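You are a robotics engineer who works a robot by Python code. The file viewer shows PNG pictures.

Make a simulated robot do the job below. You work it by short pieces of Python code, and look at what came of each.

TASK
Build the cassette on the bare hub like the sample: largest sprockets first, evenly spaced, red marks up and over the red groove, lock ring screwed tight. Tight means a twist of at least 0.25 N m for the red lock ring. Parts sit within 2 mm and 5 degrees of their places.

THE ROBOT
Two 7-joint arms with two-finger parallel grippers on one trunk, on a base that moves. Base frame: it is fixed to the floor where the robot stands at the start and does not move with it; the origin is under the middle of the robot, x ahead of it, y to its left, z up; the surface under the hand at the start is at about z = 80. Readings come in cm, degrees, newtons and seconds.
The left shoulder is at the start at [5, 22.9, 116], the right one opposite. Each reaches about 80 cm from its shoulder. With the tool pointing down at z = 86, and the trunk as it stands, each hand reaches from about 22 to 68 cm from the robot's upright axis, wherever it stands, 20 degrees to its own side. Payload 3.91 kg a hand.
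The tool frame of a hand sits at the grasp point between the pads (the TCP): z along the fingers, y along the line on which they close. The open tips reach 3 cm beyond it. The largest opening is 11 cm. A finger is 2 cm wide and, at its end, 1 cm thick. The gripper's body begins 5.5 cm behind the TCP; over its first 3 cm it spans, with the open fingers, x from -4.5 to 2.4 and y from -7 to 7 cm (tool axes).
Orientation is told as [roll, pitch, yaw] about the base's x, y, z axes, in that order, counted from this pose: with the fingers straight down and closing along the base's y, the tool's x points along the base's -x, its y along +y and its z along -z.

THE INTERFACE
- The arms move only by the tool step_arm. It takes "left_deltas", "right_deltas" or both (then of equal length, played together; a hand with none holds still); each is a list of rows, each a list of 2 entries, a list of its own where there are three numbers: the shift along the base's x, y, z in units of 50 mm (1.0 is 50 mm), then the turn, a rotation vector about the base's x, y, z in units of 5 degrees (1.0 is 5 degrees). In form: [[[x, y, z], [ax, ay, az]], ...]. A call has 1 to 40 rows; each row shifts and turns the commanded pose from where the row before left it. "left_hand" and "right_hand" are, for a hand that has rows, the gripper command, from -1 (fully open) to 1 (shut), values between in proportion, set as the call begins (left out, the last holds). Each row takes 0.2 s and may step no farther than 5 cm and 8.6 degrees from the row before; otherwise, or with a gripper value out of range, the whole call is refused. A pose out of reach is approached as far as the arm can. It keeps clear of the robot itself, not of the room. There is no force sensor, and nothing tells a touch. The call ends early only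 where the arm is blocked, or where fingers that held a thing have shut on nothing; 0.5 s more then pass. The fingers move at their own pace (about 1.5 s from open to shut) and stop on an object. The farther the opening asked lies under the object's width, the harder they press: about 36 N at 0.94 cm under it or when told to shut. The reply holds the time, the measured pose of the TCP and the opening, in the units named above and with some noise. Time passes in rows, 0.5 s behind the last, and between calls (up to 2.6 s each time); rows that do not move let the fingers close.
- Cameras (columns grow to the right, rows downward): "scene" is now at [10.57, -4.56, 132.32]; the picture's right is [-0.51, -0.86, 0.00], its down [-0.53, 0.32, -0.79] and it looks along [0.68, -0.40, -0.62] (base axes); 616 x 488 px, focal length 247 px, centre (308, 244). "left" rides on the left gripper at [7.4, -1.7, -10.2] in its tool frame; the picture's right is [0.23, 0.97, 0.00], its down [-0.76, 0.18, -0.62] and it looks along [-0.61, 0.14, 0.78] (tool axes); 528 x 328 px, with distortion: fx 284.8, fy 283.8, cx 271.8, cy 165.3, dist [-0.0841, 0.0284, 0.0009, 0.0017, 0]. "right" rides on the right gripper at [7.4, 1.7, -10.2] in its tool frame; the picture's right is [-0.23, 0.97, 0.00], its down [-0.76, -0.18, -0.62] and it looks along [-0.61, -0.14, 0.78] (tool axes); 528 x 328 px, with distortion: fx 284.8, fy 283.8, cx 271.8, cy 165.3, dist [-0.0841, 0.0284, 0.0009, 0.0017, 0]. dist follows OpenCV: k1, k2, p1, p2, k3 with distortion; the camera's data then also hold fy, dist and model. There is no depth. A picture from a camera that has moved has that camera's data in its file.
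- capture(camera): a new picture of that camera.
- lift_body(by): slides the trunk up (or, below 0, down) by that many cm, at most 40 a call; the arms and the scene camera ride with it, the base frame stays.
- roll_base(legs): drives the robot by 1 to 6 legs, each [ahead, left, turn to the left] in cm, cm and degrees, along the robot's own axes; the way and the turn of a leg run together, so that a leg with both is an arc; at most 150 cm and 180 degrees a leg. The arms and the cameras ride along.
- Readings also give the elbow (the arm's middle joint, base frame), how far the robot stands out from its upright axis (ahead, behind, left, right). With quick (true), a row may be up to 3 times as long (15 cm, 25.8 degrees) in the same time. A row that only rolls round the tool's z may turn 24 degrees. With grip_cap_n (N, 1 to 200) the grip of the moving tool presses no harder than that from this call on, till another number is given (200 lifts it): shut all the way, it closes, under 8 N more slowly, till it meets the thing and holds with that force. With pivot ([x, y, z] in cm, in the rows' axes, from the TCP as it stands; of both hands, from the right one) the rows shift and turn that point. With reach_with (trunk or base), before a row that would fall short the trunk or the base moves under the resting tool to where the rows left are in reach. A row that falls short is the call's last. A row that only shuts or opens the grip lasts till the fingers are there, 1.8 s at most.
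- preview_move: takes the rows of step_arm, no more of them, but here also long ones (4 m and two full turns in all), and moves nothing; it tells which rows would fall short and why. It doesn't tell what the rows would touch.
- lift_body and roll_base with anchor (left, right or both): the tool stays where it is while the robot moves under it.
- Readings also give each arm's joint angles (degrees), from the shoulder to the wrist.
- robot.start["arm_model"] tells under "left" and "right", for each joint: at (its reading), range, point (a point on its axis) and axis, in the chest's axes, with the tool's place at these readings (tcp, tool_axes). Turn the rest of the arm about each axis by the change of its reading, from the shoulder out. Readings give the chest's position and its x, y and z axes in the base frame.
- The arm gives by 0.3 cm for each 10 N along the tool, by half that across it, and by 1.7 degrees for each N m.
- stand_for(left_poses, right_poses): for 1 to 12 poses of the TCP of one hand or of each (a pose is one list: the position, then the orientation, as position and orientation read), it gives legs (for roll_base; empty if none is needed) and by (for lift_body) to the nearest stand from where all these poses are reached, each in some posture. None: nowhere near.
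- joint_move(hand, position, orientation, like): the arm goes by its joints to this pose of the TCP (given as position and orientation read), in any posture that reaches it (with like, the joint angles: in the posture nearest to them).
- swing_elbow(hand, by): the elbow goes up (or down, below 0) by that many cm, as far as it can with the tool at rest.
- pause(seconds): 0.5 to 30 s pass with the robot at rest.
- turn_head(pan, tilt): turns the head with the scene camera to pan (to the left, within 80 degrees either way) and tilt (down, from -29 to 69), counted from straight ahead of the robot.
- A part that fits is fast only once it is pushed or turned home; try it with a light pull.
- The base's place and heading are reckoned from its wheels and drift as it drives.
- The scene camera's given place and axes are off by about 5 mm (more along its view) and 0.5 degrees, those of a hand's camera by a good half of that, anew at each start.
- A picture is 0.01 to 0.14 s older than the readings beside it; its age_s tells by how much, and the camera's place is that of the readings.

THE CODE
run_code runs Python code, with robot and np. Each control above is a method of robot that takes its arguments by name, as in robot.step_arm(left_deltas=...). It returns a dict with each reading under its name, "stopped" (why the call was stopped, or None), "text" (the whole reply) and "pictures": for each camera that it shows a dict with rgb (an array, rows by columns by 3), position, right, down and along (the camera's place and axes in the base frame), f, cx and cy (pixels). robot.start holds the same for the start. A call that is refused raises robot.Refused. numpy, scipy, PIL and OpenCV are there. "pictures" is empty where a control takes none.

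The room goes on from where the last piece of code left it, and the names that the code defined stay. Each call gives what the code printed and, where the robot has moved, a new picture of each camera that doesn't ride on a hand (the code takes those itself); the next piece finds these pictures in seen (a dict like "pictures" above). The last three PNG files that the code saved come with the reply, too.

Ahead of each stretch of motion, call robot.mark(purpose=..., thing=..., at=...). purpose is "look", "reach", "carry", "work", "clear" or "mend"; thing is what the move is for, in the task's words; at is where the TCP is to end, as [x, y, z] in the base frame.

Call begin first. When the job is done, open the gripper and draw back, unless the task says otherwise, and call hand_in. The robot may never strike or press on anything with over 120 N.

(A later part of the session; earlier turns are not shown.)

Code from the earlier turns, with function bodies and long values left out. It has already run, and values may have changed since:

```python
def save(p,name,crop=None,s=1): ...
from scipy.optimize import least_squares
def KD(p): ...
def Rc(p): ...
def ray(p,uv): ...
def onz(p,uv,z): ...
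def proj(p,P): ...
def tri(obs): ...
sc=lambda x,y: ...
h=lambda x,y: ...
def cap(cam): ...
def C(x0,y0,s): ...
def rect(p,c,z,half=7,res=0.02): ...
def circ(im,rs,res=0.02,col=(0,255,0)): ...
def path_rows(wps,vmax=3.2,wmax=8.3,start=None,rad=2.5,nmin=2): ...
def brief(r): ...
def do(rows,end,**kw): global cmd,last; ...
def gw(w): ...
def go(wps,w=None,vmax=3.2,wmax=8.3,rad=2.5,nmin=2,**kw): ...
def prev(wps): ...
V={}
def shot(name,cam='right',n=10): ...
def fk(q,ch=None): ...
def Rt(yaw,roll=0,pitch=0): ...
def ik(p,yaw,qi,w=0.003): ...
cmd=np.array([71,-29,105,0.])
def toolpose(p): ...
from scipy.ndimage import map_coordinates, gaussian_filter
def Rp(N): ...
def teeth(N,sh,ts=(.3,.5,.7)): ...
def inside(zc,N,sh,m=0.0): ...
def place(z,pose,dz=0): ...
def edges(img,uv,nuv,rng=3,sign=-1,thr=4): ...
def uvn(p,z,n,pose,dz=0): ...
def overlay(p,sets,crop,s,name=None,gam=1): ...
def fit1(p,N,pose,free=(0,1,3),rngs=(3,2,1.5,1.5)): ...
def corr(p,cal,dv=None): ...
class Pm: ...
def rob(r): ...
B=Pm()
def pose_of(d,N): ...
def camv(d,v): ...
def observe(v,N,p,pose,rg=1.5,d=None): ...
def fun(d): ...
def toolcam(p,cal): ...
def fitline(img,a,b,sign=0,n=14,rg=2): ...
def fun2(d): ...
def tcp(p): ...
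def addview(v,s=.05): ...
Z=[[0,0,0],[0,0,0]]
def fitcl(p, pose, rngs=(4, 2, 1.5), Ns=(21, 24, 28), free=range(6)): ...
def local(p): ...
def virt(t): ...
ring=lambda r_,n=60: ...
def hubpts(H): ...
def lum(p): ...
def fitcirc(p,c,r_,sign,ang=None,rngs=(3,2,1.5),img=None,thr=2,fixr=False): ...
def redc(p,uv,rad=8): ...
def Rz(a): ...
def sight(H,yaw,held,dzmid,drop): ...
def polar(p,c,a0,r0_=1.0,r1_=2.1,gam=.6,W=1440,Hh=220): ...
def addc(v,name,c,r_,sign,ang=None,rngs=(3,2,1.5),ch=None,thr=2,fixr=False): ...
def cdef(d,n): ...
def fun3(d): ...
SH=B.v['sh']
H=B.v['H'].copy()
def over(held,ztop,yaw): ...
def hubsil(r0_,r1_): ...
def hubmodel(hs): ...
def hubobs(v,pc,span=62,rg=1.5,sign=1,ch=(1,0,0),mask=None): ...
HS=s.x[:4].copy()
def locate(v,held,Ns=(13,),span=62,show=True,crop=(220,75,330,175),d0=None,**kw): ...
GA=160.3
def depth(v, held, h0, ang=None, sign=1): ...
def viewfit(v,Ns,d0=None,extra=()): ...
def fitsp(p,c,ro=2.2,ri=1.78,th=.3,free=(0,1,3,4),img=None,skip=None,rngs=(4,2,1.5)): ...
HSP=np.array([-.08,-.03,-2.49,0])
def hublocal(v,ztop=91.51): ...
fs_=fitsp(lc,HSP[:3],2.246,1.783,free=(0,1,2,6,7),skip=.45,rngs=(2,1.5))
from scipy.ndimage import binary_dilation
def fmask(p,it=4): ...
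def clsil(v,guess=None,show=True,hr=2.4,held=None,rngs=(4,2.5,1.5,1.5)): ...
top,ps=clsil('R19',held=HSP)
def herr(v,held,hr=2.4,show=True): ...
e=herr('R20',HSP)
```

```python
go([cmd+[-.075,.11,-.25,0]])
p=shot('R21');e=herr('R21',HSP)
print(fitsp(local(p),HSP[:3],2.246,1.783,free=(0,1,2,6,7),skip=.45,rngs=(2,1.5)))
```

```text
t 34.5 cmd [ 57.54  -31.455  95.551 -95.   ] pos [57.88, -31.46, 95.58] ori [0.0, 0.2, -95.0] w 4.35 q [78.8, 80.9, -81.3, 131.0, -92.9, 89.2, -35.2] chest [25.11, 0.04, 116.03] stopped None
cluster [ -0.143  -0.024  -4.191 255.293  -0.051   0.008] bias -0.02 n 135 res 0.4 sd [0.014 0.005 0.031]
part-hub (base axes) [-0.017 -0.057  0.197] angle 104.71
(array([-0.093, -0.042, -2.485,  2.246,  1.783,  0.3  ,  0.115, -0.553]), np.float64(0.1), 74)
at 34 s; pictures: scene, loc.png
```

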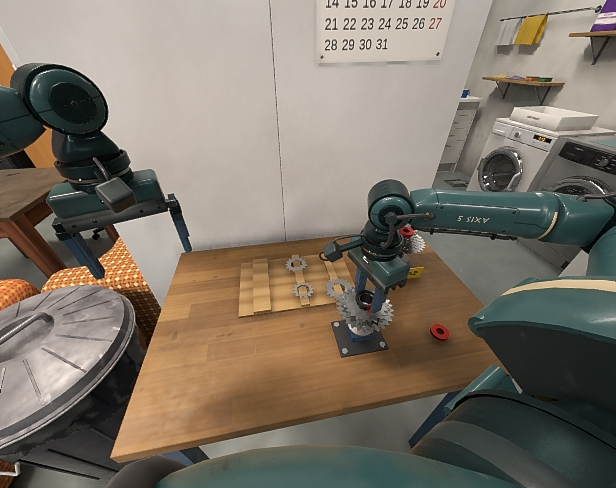

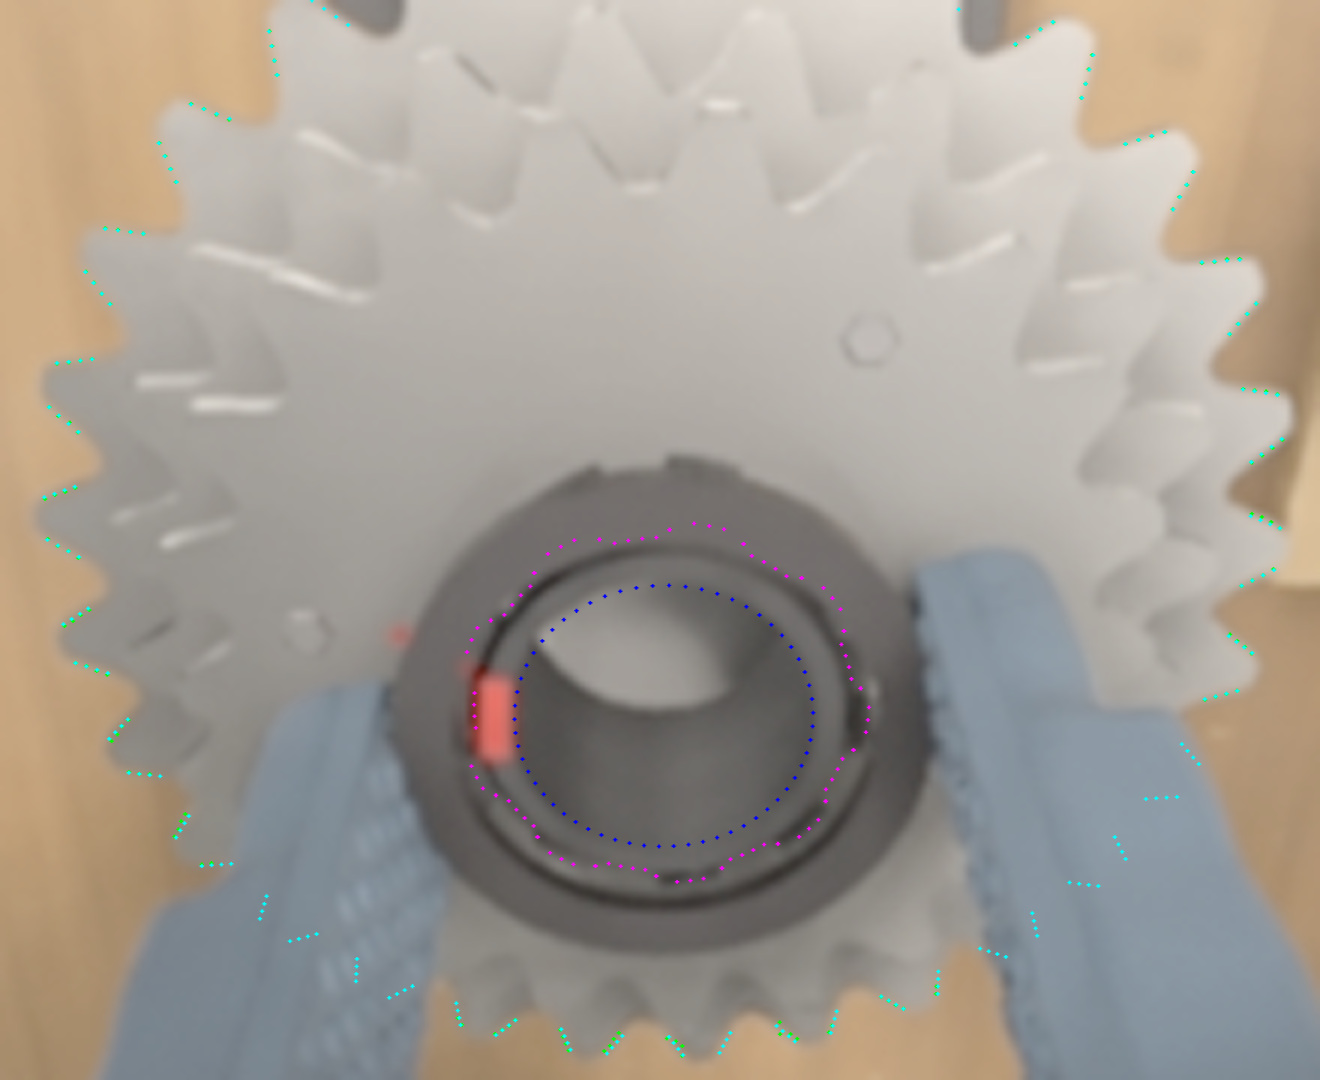

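```python
go([cmd+[.01,.07,-.1,0],cmd+[.02,.07,-.35,0]],vmax=.3,rad=.05)
p=shot('R22');e=herr('R22',HSP)
f=fitsp(local(p),HSP[:3],2.246,1.783,free=(0,1,2,6,7),skip=.45,rngs=(2,1.5));print(f)
if e[2]<-.04 and abs(f[0][6:]).max()<2.5:
    go([cmd+[.02,0,-.75,0]],vmax=.5)
    p=shot('R23');e=herr('R23',HSP);print(tcp(p),tcp(p)[0]-cmd)
    print(fitsp(local(p),HSP[:3],2.246,1.783,free=(0,1,2,6,7),skip=.45,rngs=(2,1.5)))
```

```text
t 35.3 cmd [ 57.56  -31.385  95.201 -95.   ] pos [57.75, -31.4, 95.23] ori [0.1, 0.2, -95.0] w 4.35 q [78.3, 80.9, -81.6, 131.0, -93.5, 88.7, -35.1] chest [25.11, 0.04, 116.03] stopped None
cluster [ -0.115  -0.013  -3.813 255.372   0.107   0.004] bias 0.01 n 134 res 0.33 sd [0.014 0.005 0.029]
part-hub (base axes) [-0.021 -0.029 -0.181] angle 104.63
(array([-0.079, -0.034, -2.507,  2.246,  1.783,  0.3  ,  0.224, -0.765]), np.float64(0.13), 76)
t 36.3 cmd [ 57.58  -31.385  94.451 -95.   ] pos [57.65, -31.41, 94.74] ori [0.0, 0.1, -95.0] w 4.35 q [77.5, 80.7, -82.0, 130.8, -94.3, 88.0, -35.1] chest [25.08, 0.06, 116.04] stopped None
cluster [ -0.117  -0.007  -3.274 255.315  -0.035   0.11 ] bias 0.03 n 131 res 0.45 sd [0.013 0.005 0.028]
part-hub (base axes) [-0.031 -0.028 -0.719] angle 104.69
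(array([ 57.654, -31.455,  94.788, -94.999]), array([0.005, 0.096])) [ 0.074 -0.07   0.336  0.001]
(array([-0.085, -0.034, -2.496,  2.246,  1.783,  0.3  , -0.258, -0.491]), np.float64(0.07), 51)
at 36 s; pictures: scene, loc.png
```

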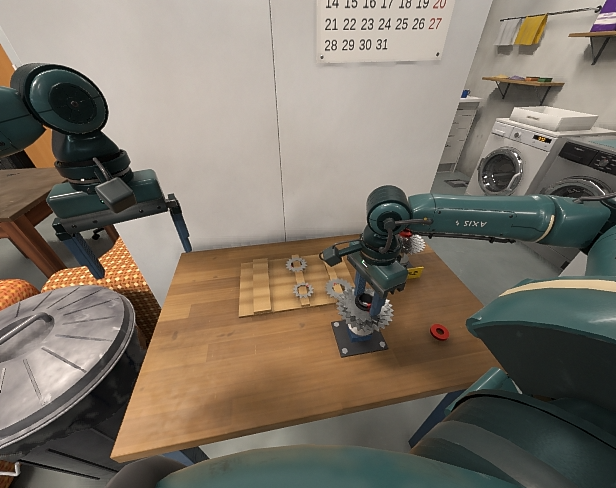

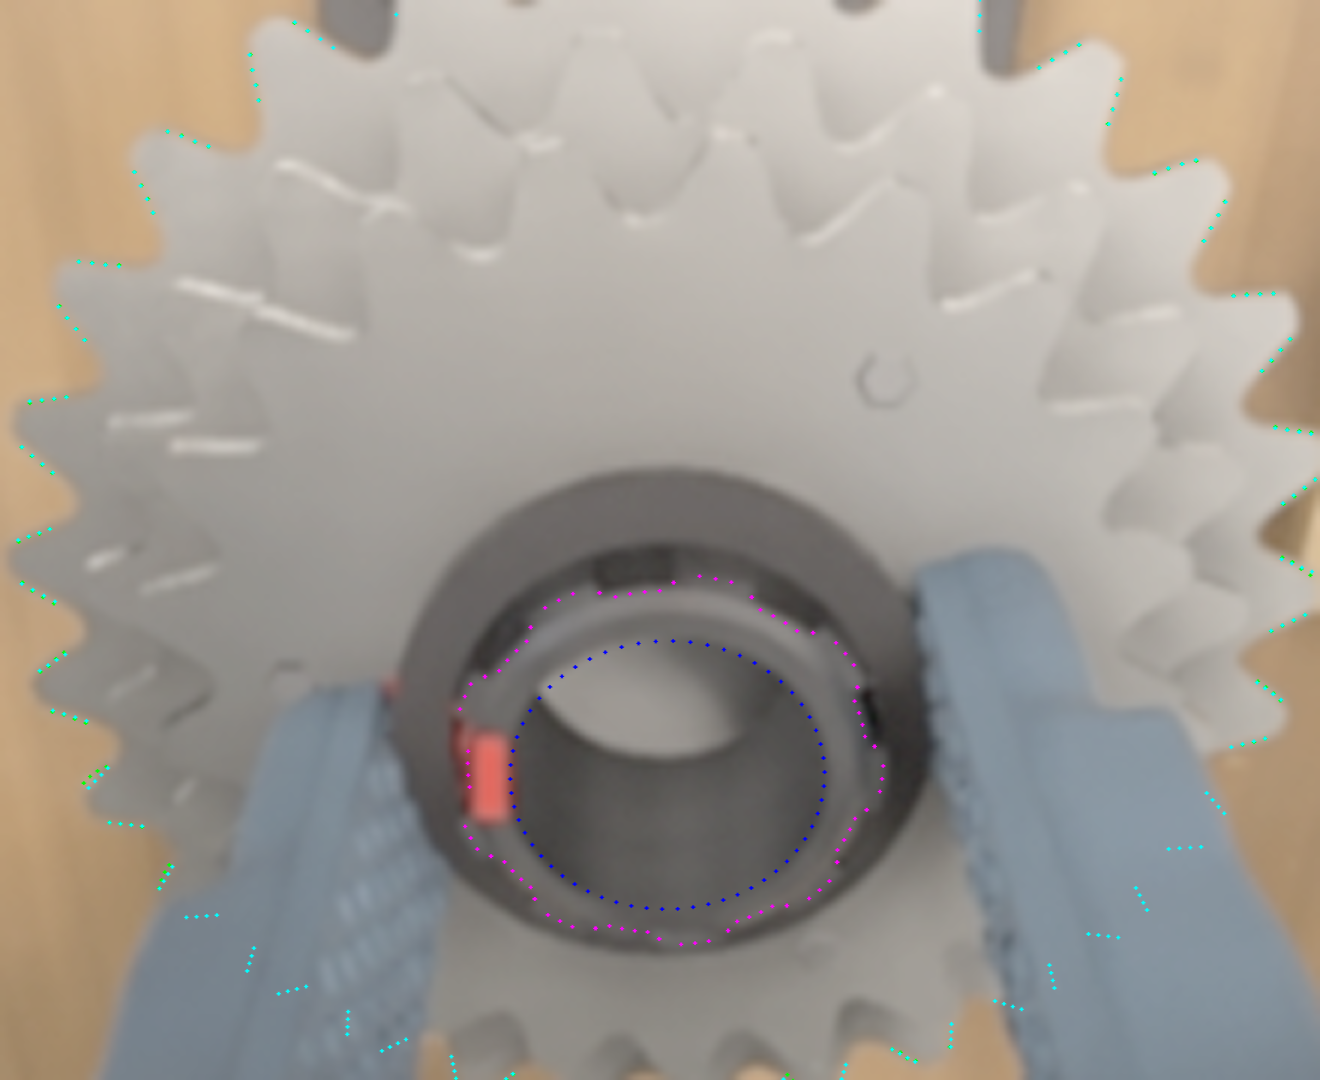

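```python
robot.mark(purpose="clear",thing="first spacer",at=[58,-31.5,98.6])
rows,end=path_rows([cmd+[0.4,-.1,4.2,-14]],vmax=2.0,start=cmd+[0,0,.3,0])
do([[[0,0,.06],[0,0,0]],Z]+rows,end,right_hand=gw(9.4))
p=shot('R24');top,ps=clsil('R24',show=False);lc=local(p)
overlay(p,[proj(lc,place(ring(2.246),ps,.3)),proj(lc,place(ring(2.246),ps,0))],(205,20,345,130),9,'a.png',.6);
```

```text
t 38.0 cmd [  57.98   -31.485   98.651 -109.   ] pos [58.24, -31.46, 98.76] ori [0.0, 0.0, -108.9] w 9.39 q [81.7, 79.8, -77.4, 129.9, -88.3, 94.4, -21.1] chest [25.11, 0.04, 116.03] stopped None
cluster [  0.067  -0.553  -7.347 269.184   0.      0.126] bias -0.01 n 175 res 0.33 sd [0.016 0.006 0.041]
at 38 s; pictures: scene, a.png
```

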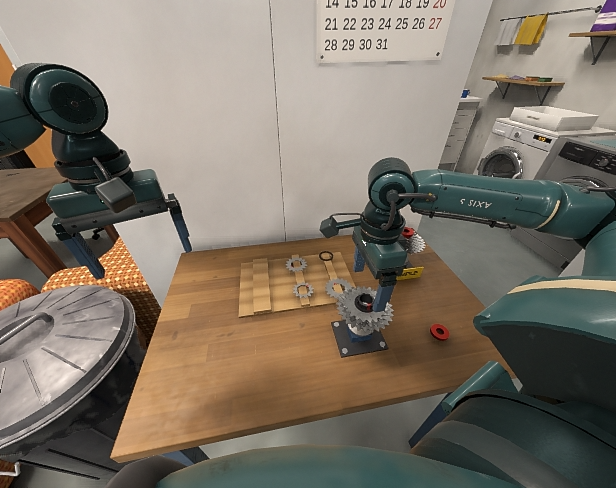

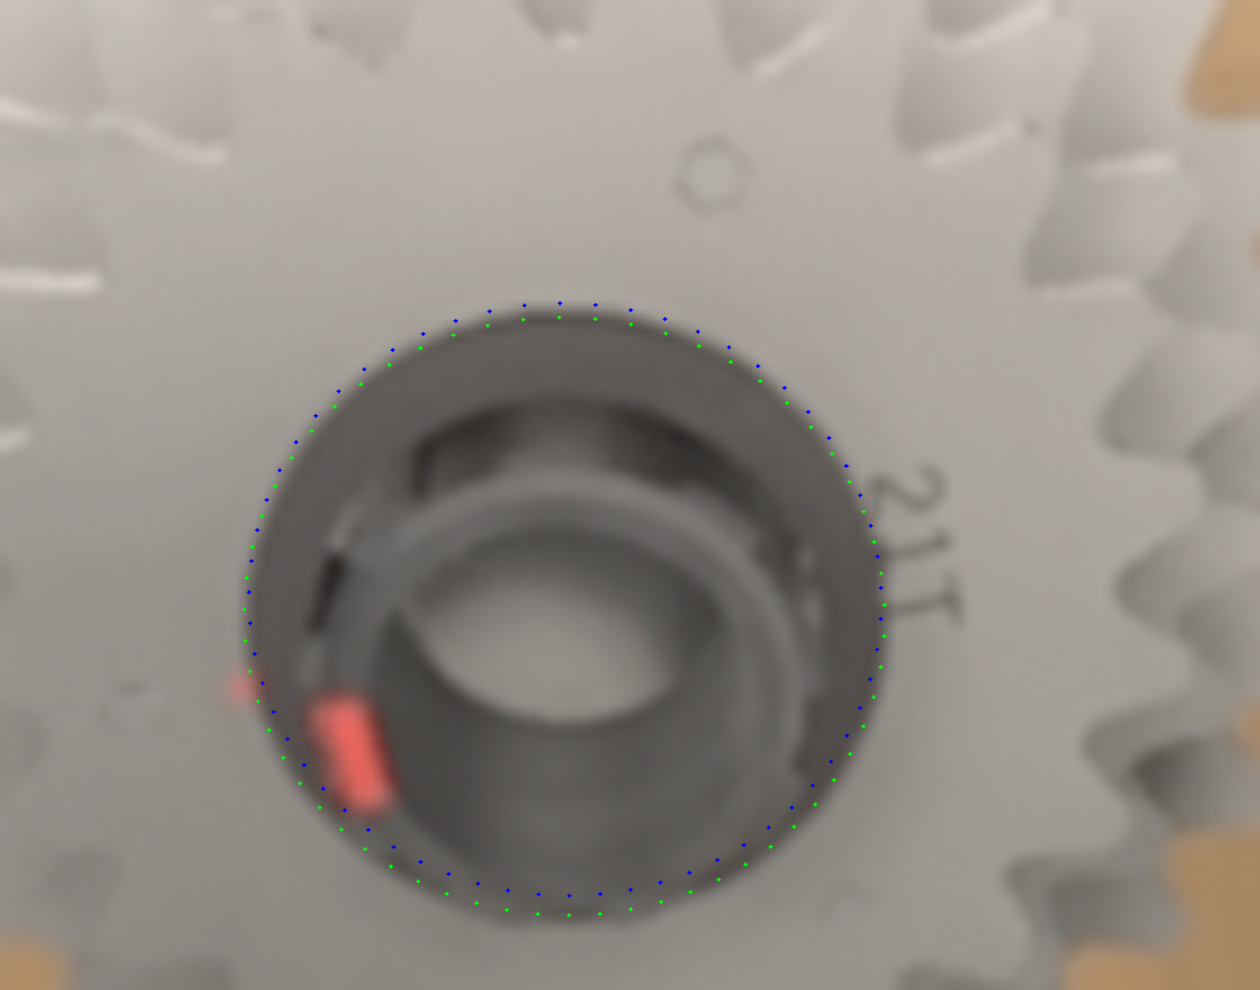

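```python
P18=B.v['p18'].copy();M18=P18[3]+10;Y18=M18-170
robot.mark(purpose="reach",thing="18T sprocket",at=[71,-34.9,84.6])
go([[70,-34.6,96.5,-160],[71.05,-34.95,87.5,Y18]],rad=4)
p=shot('R25');save(p,'a.png',s=2.5);print(tcp(p),tcp(p)[0]-cmd)
def tolocal(v,P):
    t=tcp(V[v])[0];return np.r_[Rz(-t[3])@(np.array(P[:3])-t[:3]),P[3]-t[3],0,0]
def bore():
    z=[];n=[]
    for i in range(9):
        for a in(-5,0,5):
            if i: e=np.exp(1j*np.radians(40*i+a));z.append(1.62*e);n.append(-e)
        for a in(-4,4):
            e=np.exp(1j*np.radians(40*i+20+a*(.5 if i in(0,8) else 1)+(3 if i==0 else -3 if i==8 else 0)));z.append(1.755*e);n.append(-e)
    return np.array(z),np.array(n)
def fitheld(v,N,guess,tsig=.15,zsig=.15,rngs=(4,2.5,1.5,1.5),show='held.png',ch=(-.6,0,1),sign=-1,thr=3):
    P=V[v];lc=local(P);a=P['f32'];fm=fmask(P,3);pose=np.array(guess,float);z0=pose[2];tl=pose[4:].copy()
    z,n=teeth(N,SH,(.25,.4,.55,.7));e_=np.exp(1j*np.pi/N);z=z*e_;n=n*e_
    S=lambda im,u:map_coordinates(im.astype(float),[u[:,1],u[:,0]],order=1,mode='nearest');img=a@np.array(ch,float)
    for rg in rngs:
        uv,m=uvn(lc,z,n,pose);e,ok,b=edges(img,uv,m,rg,sign,thr);ok&=(S(fm,e)<.01)
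        s=least_squares(lambda x:np.r_[rob((((proj(lc,place(z,x[:6]))-e)*m).sum(1)+x[6])[ok]/(.2*rg)),(x[4:6]-tl)/tsig,x[6]/.1,(x[2]-z0)/zsig],np.r_[pose,0]);pose=s.x[:6]
    print(N,'T',pose,'bias',s.x[6].round(2),'n',ok.sum(),'res',np.median(abs(s.fun)).round(2),'sd',np.sqrt(np.diag(np.linalg.inv(s.jac.T@s.jac)))[:6])
    if show: overlay(P,[e[ok],proj(lc,place(bore()[0],pose)),uv],(180,30,380,190),6,show,.7)
    return pose
f=fitheld('R25',18,tolocal('R25',[*P18[:3],M18]),zsig=.08);print(tolocal('R25',[*P18[:3],M18]))
```

```text
t 40.6 cmd [  71.05   -34.95    87.5   -169.846] pos [71.39, -35.06, 87.51] ori [-0.1, 0.0, -170.1] w 9.39 q [74.3, 62.9, -86.4, 95.5, -98.1, 80.4, 23.1] chest [25.11, 0.04, 116.04] stopped None
(array([  71.156,  -35.007,   87.647, -170.023]), array([-0.179, -0.015])) [ 0.106 -0.057  0.147 -0.177]
18 T [  0.52   -0.387  -5.877 170.195  -0.096   0.104] bias 0.01 n 144 res 0.3 sd [0.022 0.006 0.045 0.044 0.108 0.108]
[  0.145  -0.105  -5.887 170.177   0.      0.   ]
at 41 s; pictures: scene, a.png, held.png
```

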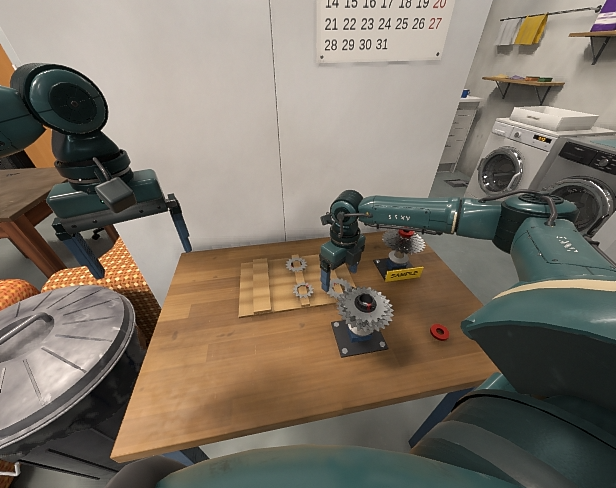

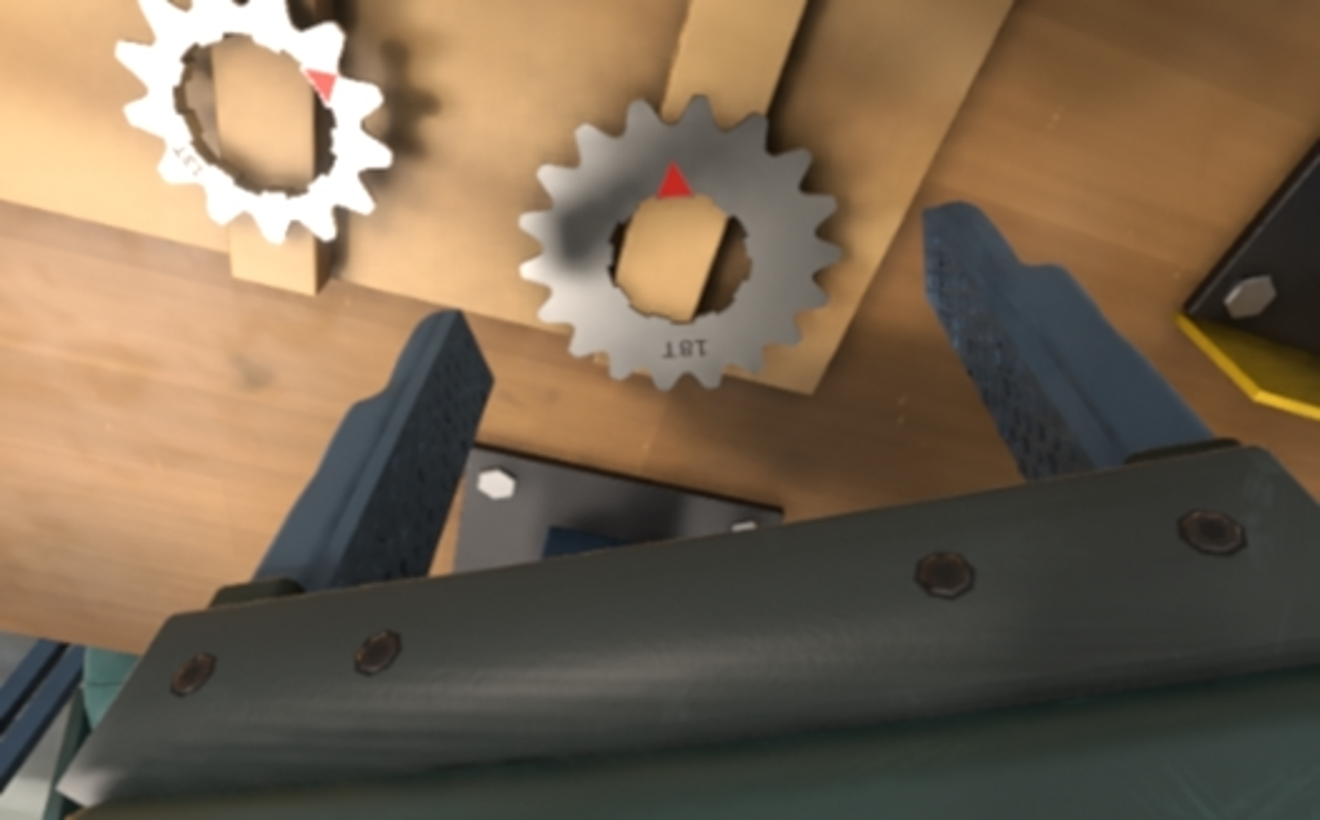

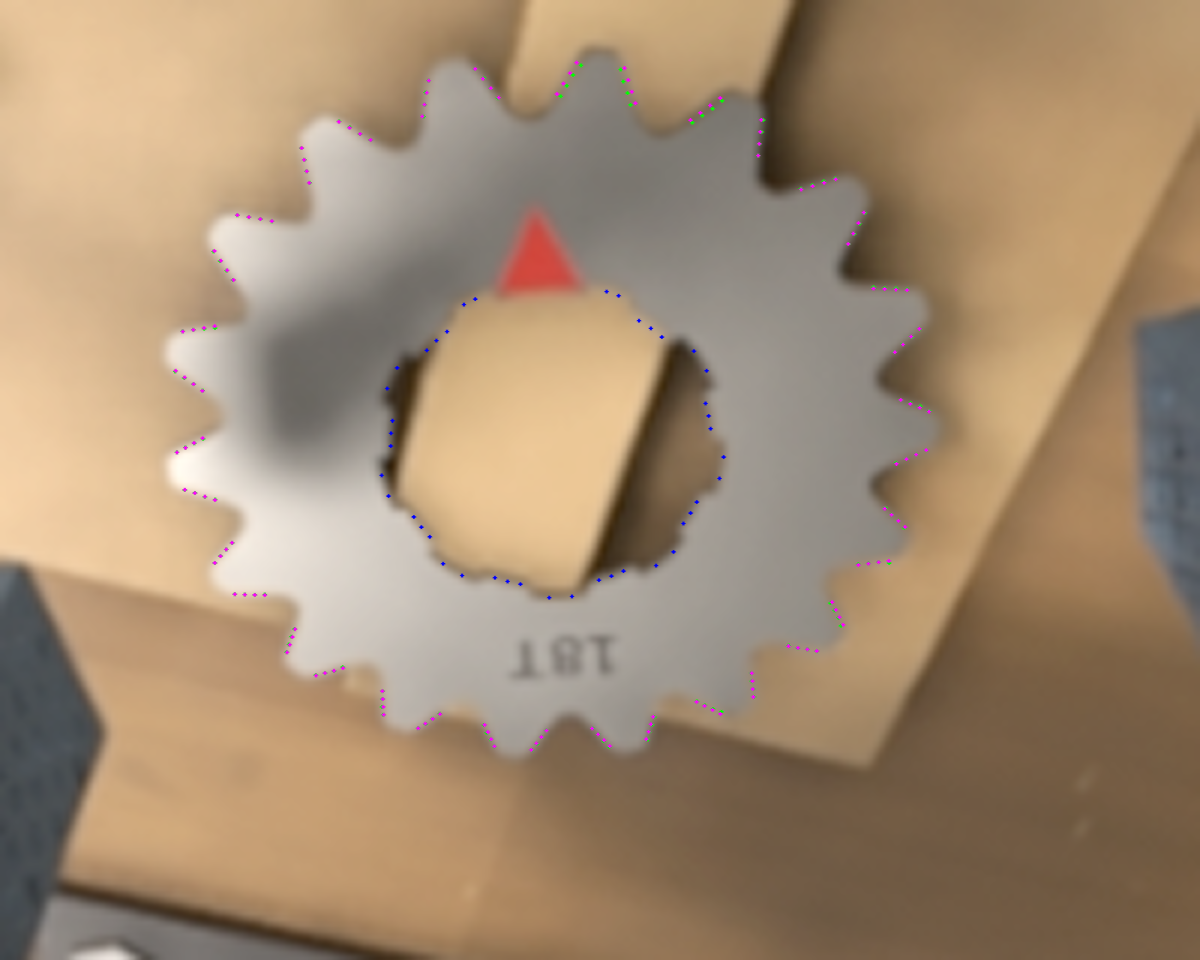

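```python
def servo(v,f,tgt):
    t=tcp(V[v])[0];d=Rz(t[3])@(np.array(f[:3])-tgt[:3]);return cmd+np.r_[d,(f[3]-tgt[3]+180)%360-180]
tg=np.array([0,-.035,-2.78,170]);g=servo('R25',f,tg)
go([g+[0,0,1.3,0],g],vmax=1.1,rad=.6)
p=shot('R26');f=fitheld('R26',18,[*tg,0,0])
if np.abs(f[:2]-tg[:2]).max()<.2 and abs(f[2]-tg[2])<.11:
    do([Z],cmd,right_hand=gw(6.3))
    p=shot('R27');f=fitheld('R27',18,f,tsig=1)
```

```text
t 41.9 cmd [  70.477  -34.694   84.403 -169.651] pos [70.54, -34.8, 84.39] ori [0.1, -0.1, -169.5] w 9.39 q [70.9, 62.4, -87.6, 95.5, -100.4, 76.6, 23.6] chest [25.11, 0.04, 116.04] stopped None
18 T [ -0.132   0.082  -2.754 169.629  -0.173   0.146] bias 0.01 n 144 res 0.42 sd [0.019 0.004 0.035 0.037 0.093 0.093]
t 42.7 cmd [  70.477  -34.694   84.403 -169.651] pos [70.46, -34.57, 84.44] ori [0.1, -0.1, -169.5] w 7.44 q [70.9, 62.2, -87.6, 95.4, -100.4, 76.6, 23.7] chest [25.11, 0.04, 116.04] stopped None
18 T [ -0.103  -0.046  -2.743 168.752  -0.47    0.332] bias 0.01 n 122 res 0.37 sd [0.019 0.005 0.036 0.043 0.136 0.121]
at 43 s; pictures: scene, held.png
```

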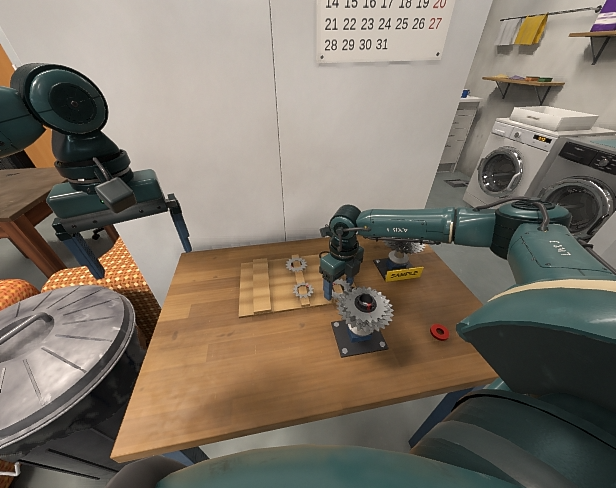

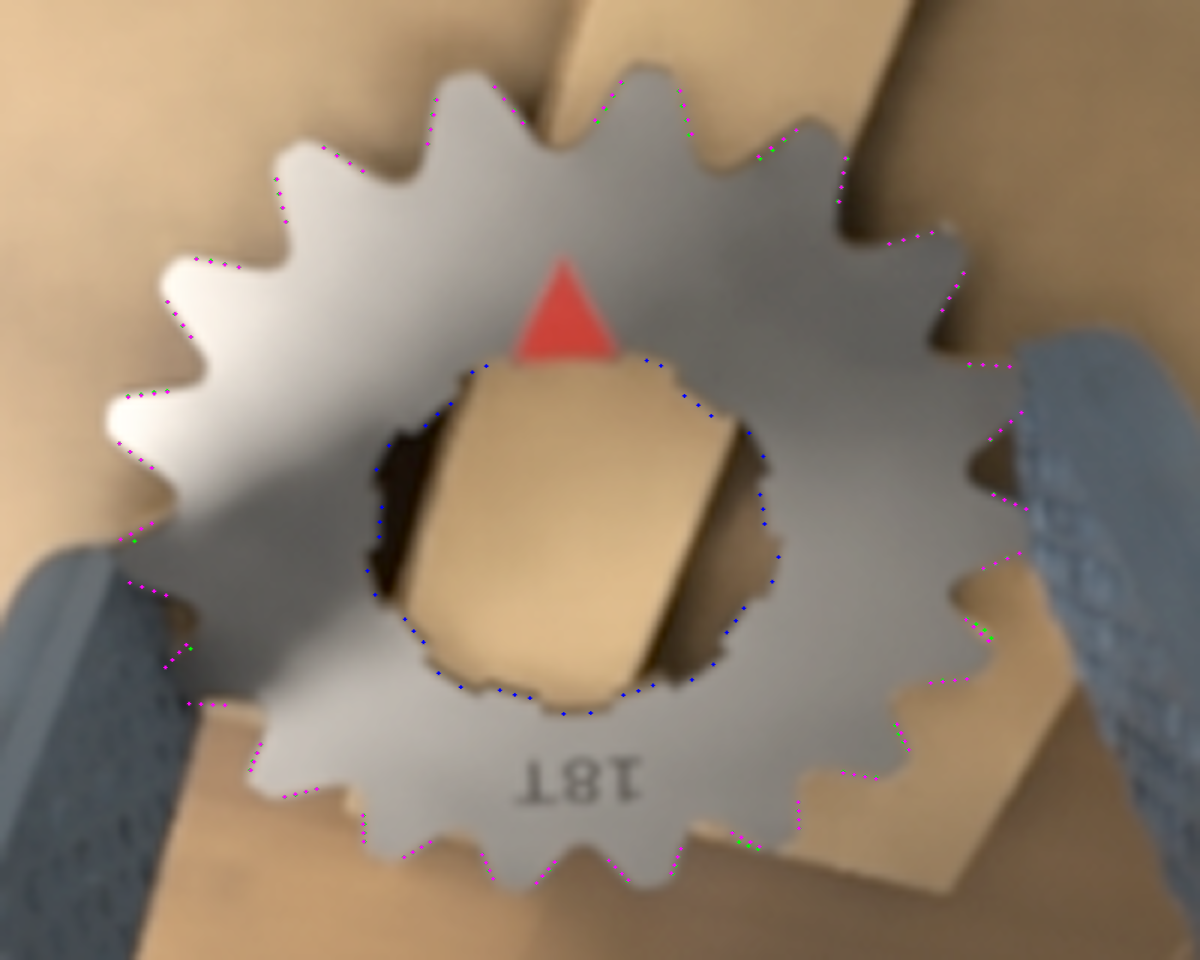

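```python
H18=f.copy()
robot.mark(purpose="carry",thing="18T sprocket onto the hub",at=[57.9,-31.3,94.8])
t=over(H18,H[2]+.2+.35,GA-H18[3])+[-.06,-.1,-.05,0]
go([cmd+[.2,0,5,0],[68,-34,99.3,-85],t+[0,0,2.4,0],t],vmax=2.6,rad=2.5)
p=shot('R28');print(tcp(p),tcp(p)[0]-cmd);save(p,'a.png',s=2.5)
e=herr('R28',H18,hr=4.15)
```

```text
t 48.1 cmd [ 57.937 -31.364  96.243  -8.452] pos [58.11, -31.5, 96.23] ori [0.2, 0.2, -8.3] w 7.44 q [78.8, 80.4, -79.7, 130.1, -91.7, 90.7, -122.2] chest [25.21, 0.03, 115.98] stopped None
(array([ 58.1 , -31.61,  96.29,  -8.39]), array([0.03 , 0.227])) [ 0.163 -0.246  0.047  0.063]
cluster [ -0.194   0.279  -4.781 168.638  -0.027  -0.19 ] bias -0.02 n 80 res 0.24 sd [0.014 0.006 0.033]
part-hub (base axes) [ 0.048 -0.337  0.548] angle 0.11
at 48 s; pictures: scene, a.png, loc.png
```

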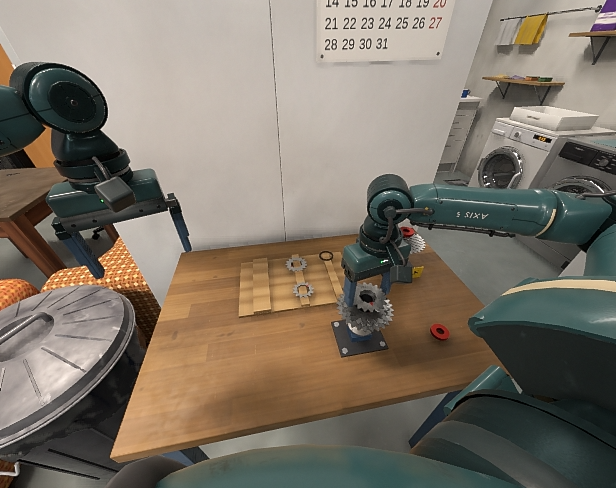

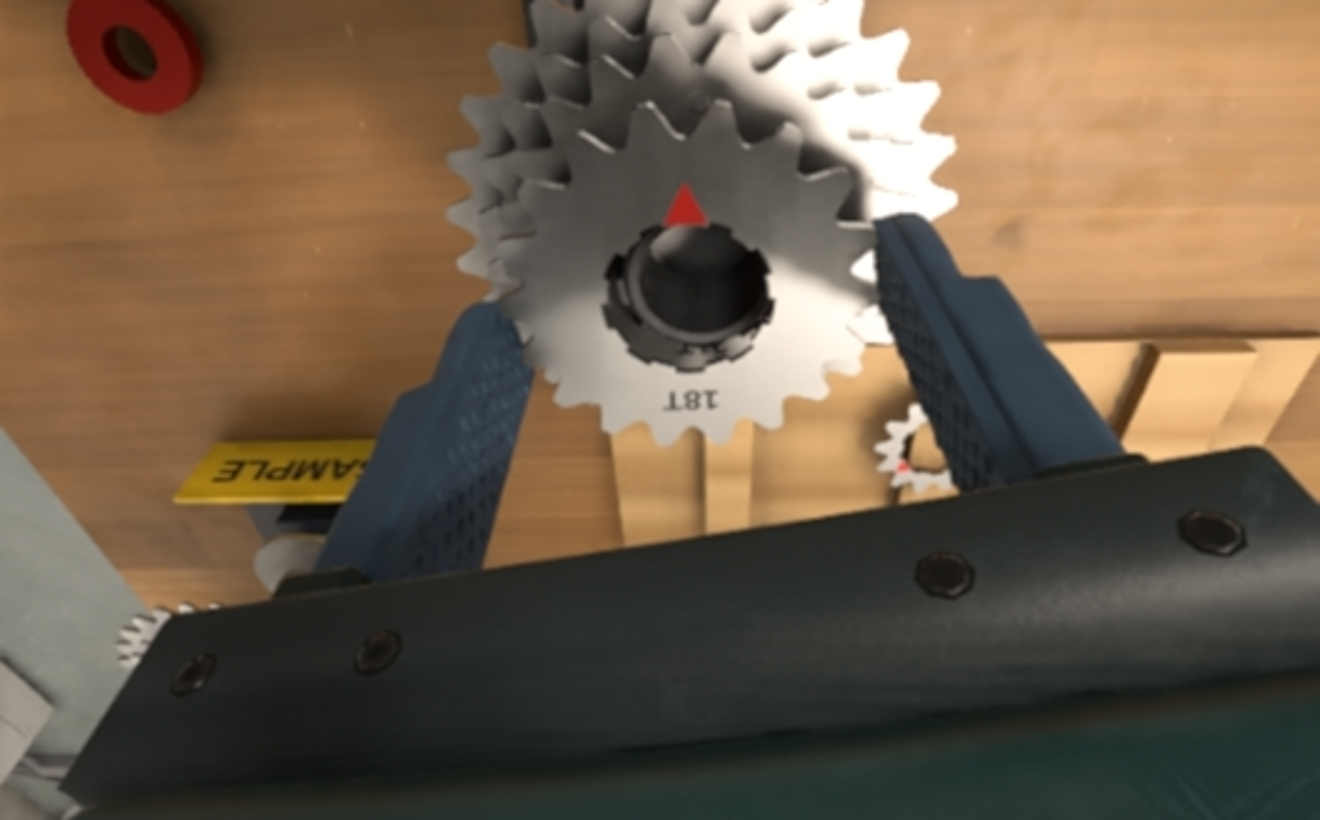

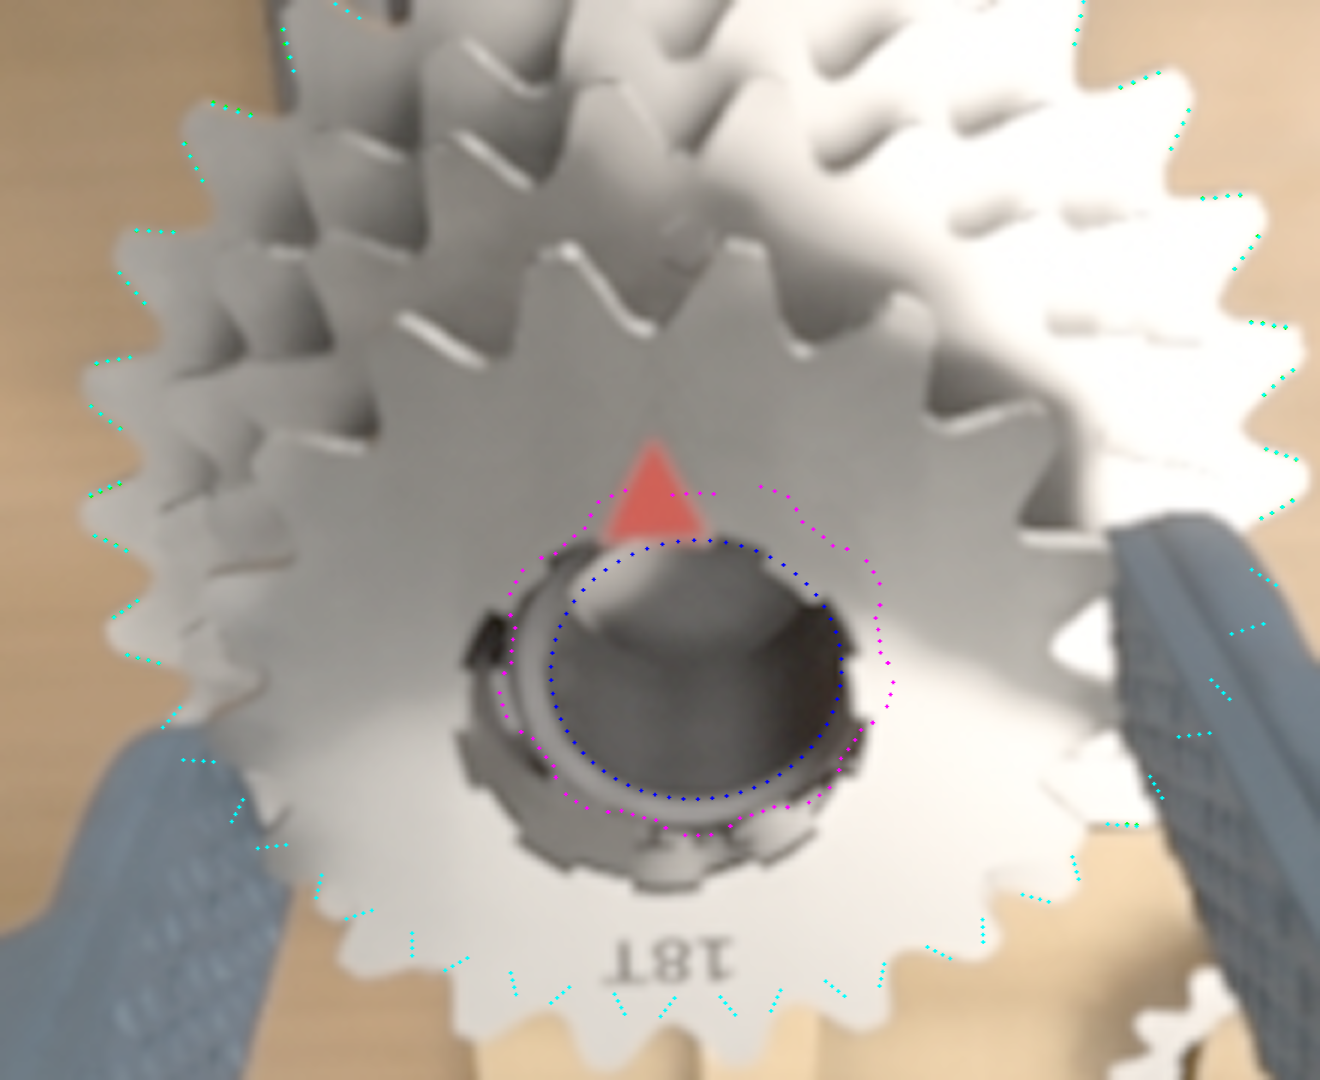

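```python
def fitbore(v,held,free=(0,1,3)):
    P=V[v];lc=local(P);z,n=bore();z=list(z);n=list(n)
    for i in range(1,9):
        for sg in(1,-1): e_=np.exp(1j*np.radians(40*i+sg*9.6));z.append(1.69*e_);n.append(sg*1j*e_)
    z=np.array(z);n=np.array(n);pose=np.array(held,float);free=list(free)
    for rg in(2.5,1.5,1.25):
        uv,m=uvn(lc,z,n,pose);e,ok,b=edges(P['f32'][...,2],uv,m,rg,-1,3)
        def f(x):
            q=pose.copy();q[free]=x[:-1];return (((proj(lc,place(z,q))-e)*m).sum(1)+x[-1])[ok]
        s=least_squares(f,np.r_[pose[free],0],loss='cauchy',f_scale=.3);pose[free]=s.x[:-1]
    print('bore',v,pose,s.x[-1].round(2),ok.sum());return pose
fitbore('R27',H18);fitbore('R28',H18)
go([cmd+[-e[0],-e[1],.27-e[2],.15]])
p=shot('R29');e=herr('R29',H18,hr=4.15);fitbore('R29',H18)
```

```text
bore R27 [ -0.102  -0.047  -2.743 168.739  -0.47    0.332] -0.19 50
bore R28 [ -0.105  -0.048  -2.743 168.707  -0.47    0.332] -0.09 58
t 48.7 cmd [ 57.889 -31.027  95.965  -8.302] pos [57.92, -30.94, 96.0] ori [0.2, 0.2, -8.3] w 7.44 q [78.5, 79.7, -80.0, 130.6, -92.2, 90.4, -121.1] chest [25.21, 0.03, 115.98] stopped None
cluster [ -0.035  -0.194  -4.497 168.574  -0.128  -0.247] bias -0.02 n 78 res 0.26 sd [0.015 0.006 0.033]
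part-hub (base axes) [-0.04   0.152  0.264] angle 0.18
bore R29 [ -0.108  -0.05   -2.743 168.693  -0.47    0.332] -0.08 57
at 49 s; pictures: scene, loc.png
```

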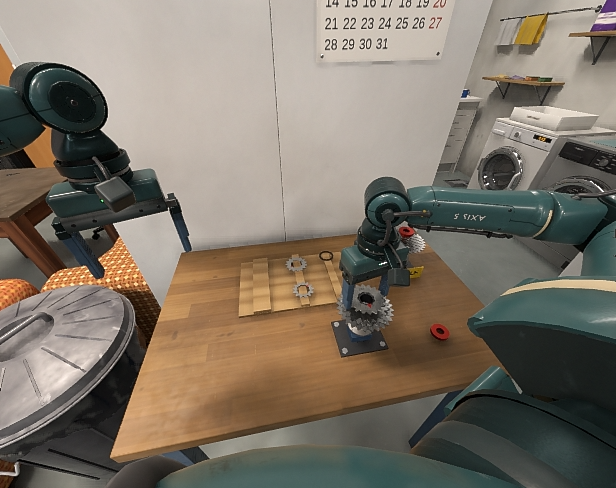

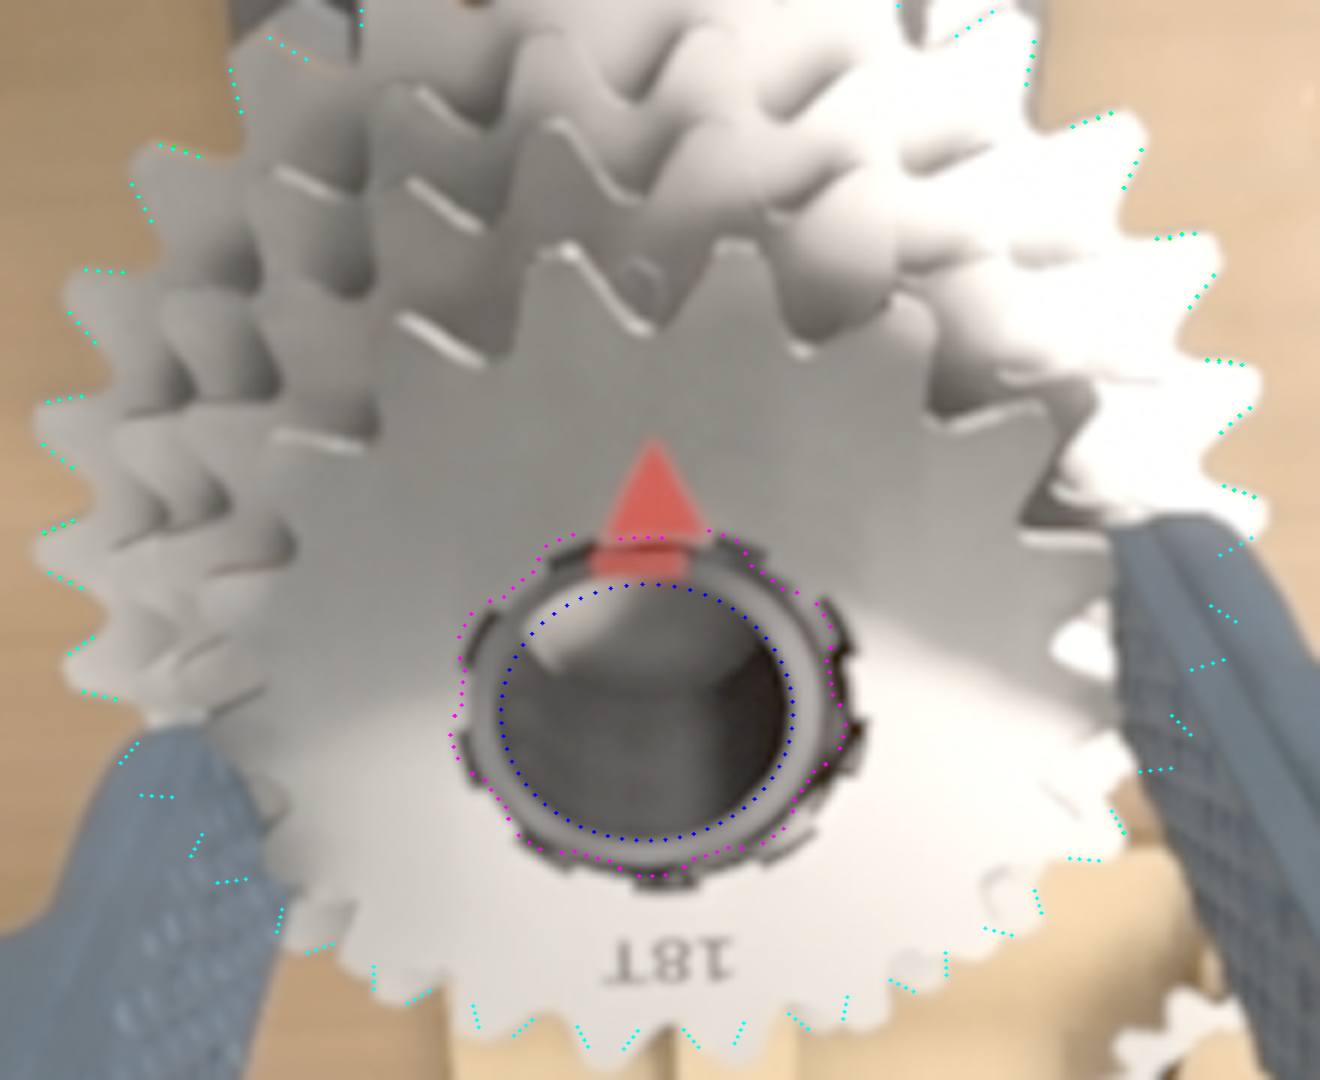

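```python
go([cmd+[.035,-.115,-.12,0]])
p=shot('R30');e=herr('R30',H18,hr=4.15);fitbore('R30',H18)
if np.hypot(*e[:2])<.065:
    go([cmd+[-.6*e[0],-.6*e[1],-.38,0]],vmax=.3)
    p=shot('R31');e=herr('R31',H18,hr=4.15);fitbore('R31',H18)
```

```text
t 49.2 cmd [ 57.924 -31.142  95.845  -8.302] pos [58.09, -31.06, 95.74] ori [0.2, 0.2, -8.4] w 7.44 q [78.3, 79.7, -80.1, 130.3, -92.3, 90.2, -121.2] chest [25.21, 0.03, 115.98] stopped None
cluster [ -0.118  -0.156  -4.383 168.642  -0.228  -0.262] bias -0.02 n 80 res 0.29 sd [0.014 0.006 0.032]
part-hub (base axes) [0.036 0.1   0.15 ] angle 0.11
bore R30 [ -0.111  -0.05   -2.743 168.656  -0.47    0.332] -0.08 58
at 49 s; pictures: scene, loc.png
```

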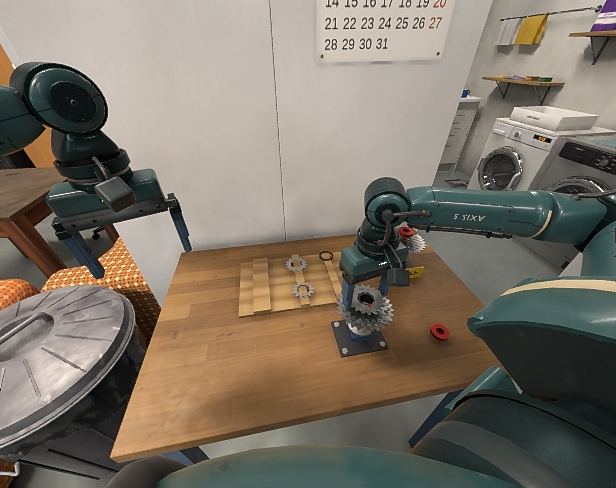

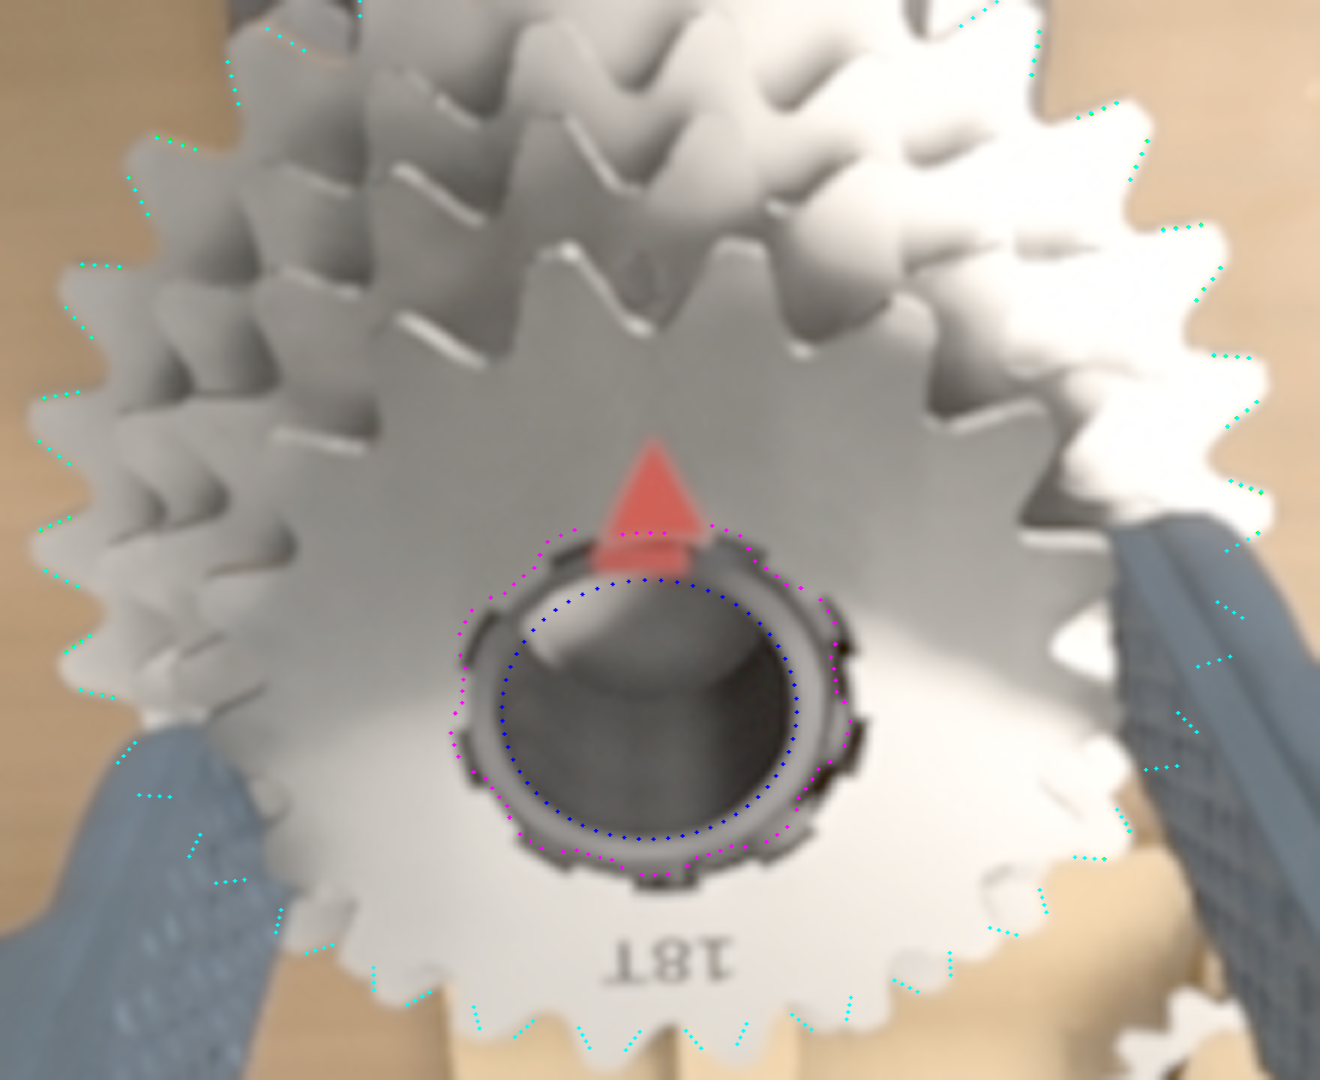

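```python
def rimerr(v,held,e):
    lc=local(V[v]);t=tcp(V[v])[0];c=held[:3]-Rz(-t[3])@e[:3]
    f=fitcirc(lc,c,1.27,1,np.r_[-110:90:4],rngs=(2,1.5),thr=1.5);print('rim r',round(f[1],3),f[2],'part-hub',Rz(t[3])@(held[:3]-f[0]))
rimerr('R30',H18,e)
go([cmd+[-.03,-.10,-.05,0]])
p=shot('R31');e=herr('R31',H18,hr=4.15);rimerr('R31',H18,e)
if np.hypot(*e[:2])<.06:
    go([cmd+[-.6*e[0],-.6*e[1],-.35,0]],vmax=.3)
    p=shot('R32');e=herr('R32',H18,hr=4.15);fitbore('R32',H18)
```

```text
rim r 1.279 0.09 part-hub [0.069 0.13  0.15 ]
t 49.8 cmd [ 57.894 -31.242  95.795  -8.302] pos [58.1, -31.21, 95.82] ori [0.2, 0.2, -8.3] w 7.44 q [78.3, 79.9, -80.1, 130.4, -92.4, 90.1, -121.4] chest [25.21, 0.03, 115.98] stopped None
cluster [ -0.101  -0.078  -4.357 168.645  -0.119  -0.19 ] bias -0.04 n 84 res 0.26 sd [0.014 0.005 0.032]
part-hub (base axes) [0.007 0.028 0.124] angle 0.11
rim r 1.277 0.06 part-hub [0.036 0.054 0.124]
t 50.7 cmd [ 57.89  -31.259  95.445  -8.302] pos [58.04, -31.22, 95.43] ori [0.2, 0.2, -8.4] w 7.44 q [77.8, 79.9, -80.4, 130.3, -92.9, 89.6, -121.4] chest [25.21, 0.02, 115.98] stopped None
cluster [ -0.102  -0.05   -3.97  168.626  -0.14   -0.291] bias -0.02 n 93 res 0.29 sd [0.014 0.005 0.031]
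part-hub (base axes) [ 0.007 -0.001 -0.263] angle 0.13
bore R32 [ -0.107  -0.061  -2.743 168.349  -0.47    0.332] -0.66 58
at 51 s; pictures: scene, loc.png
```

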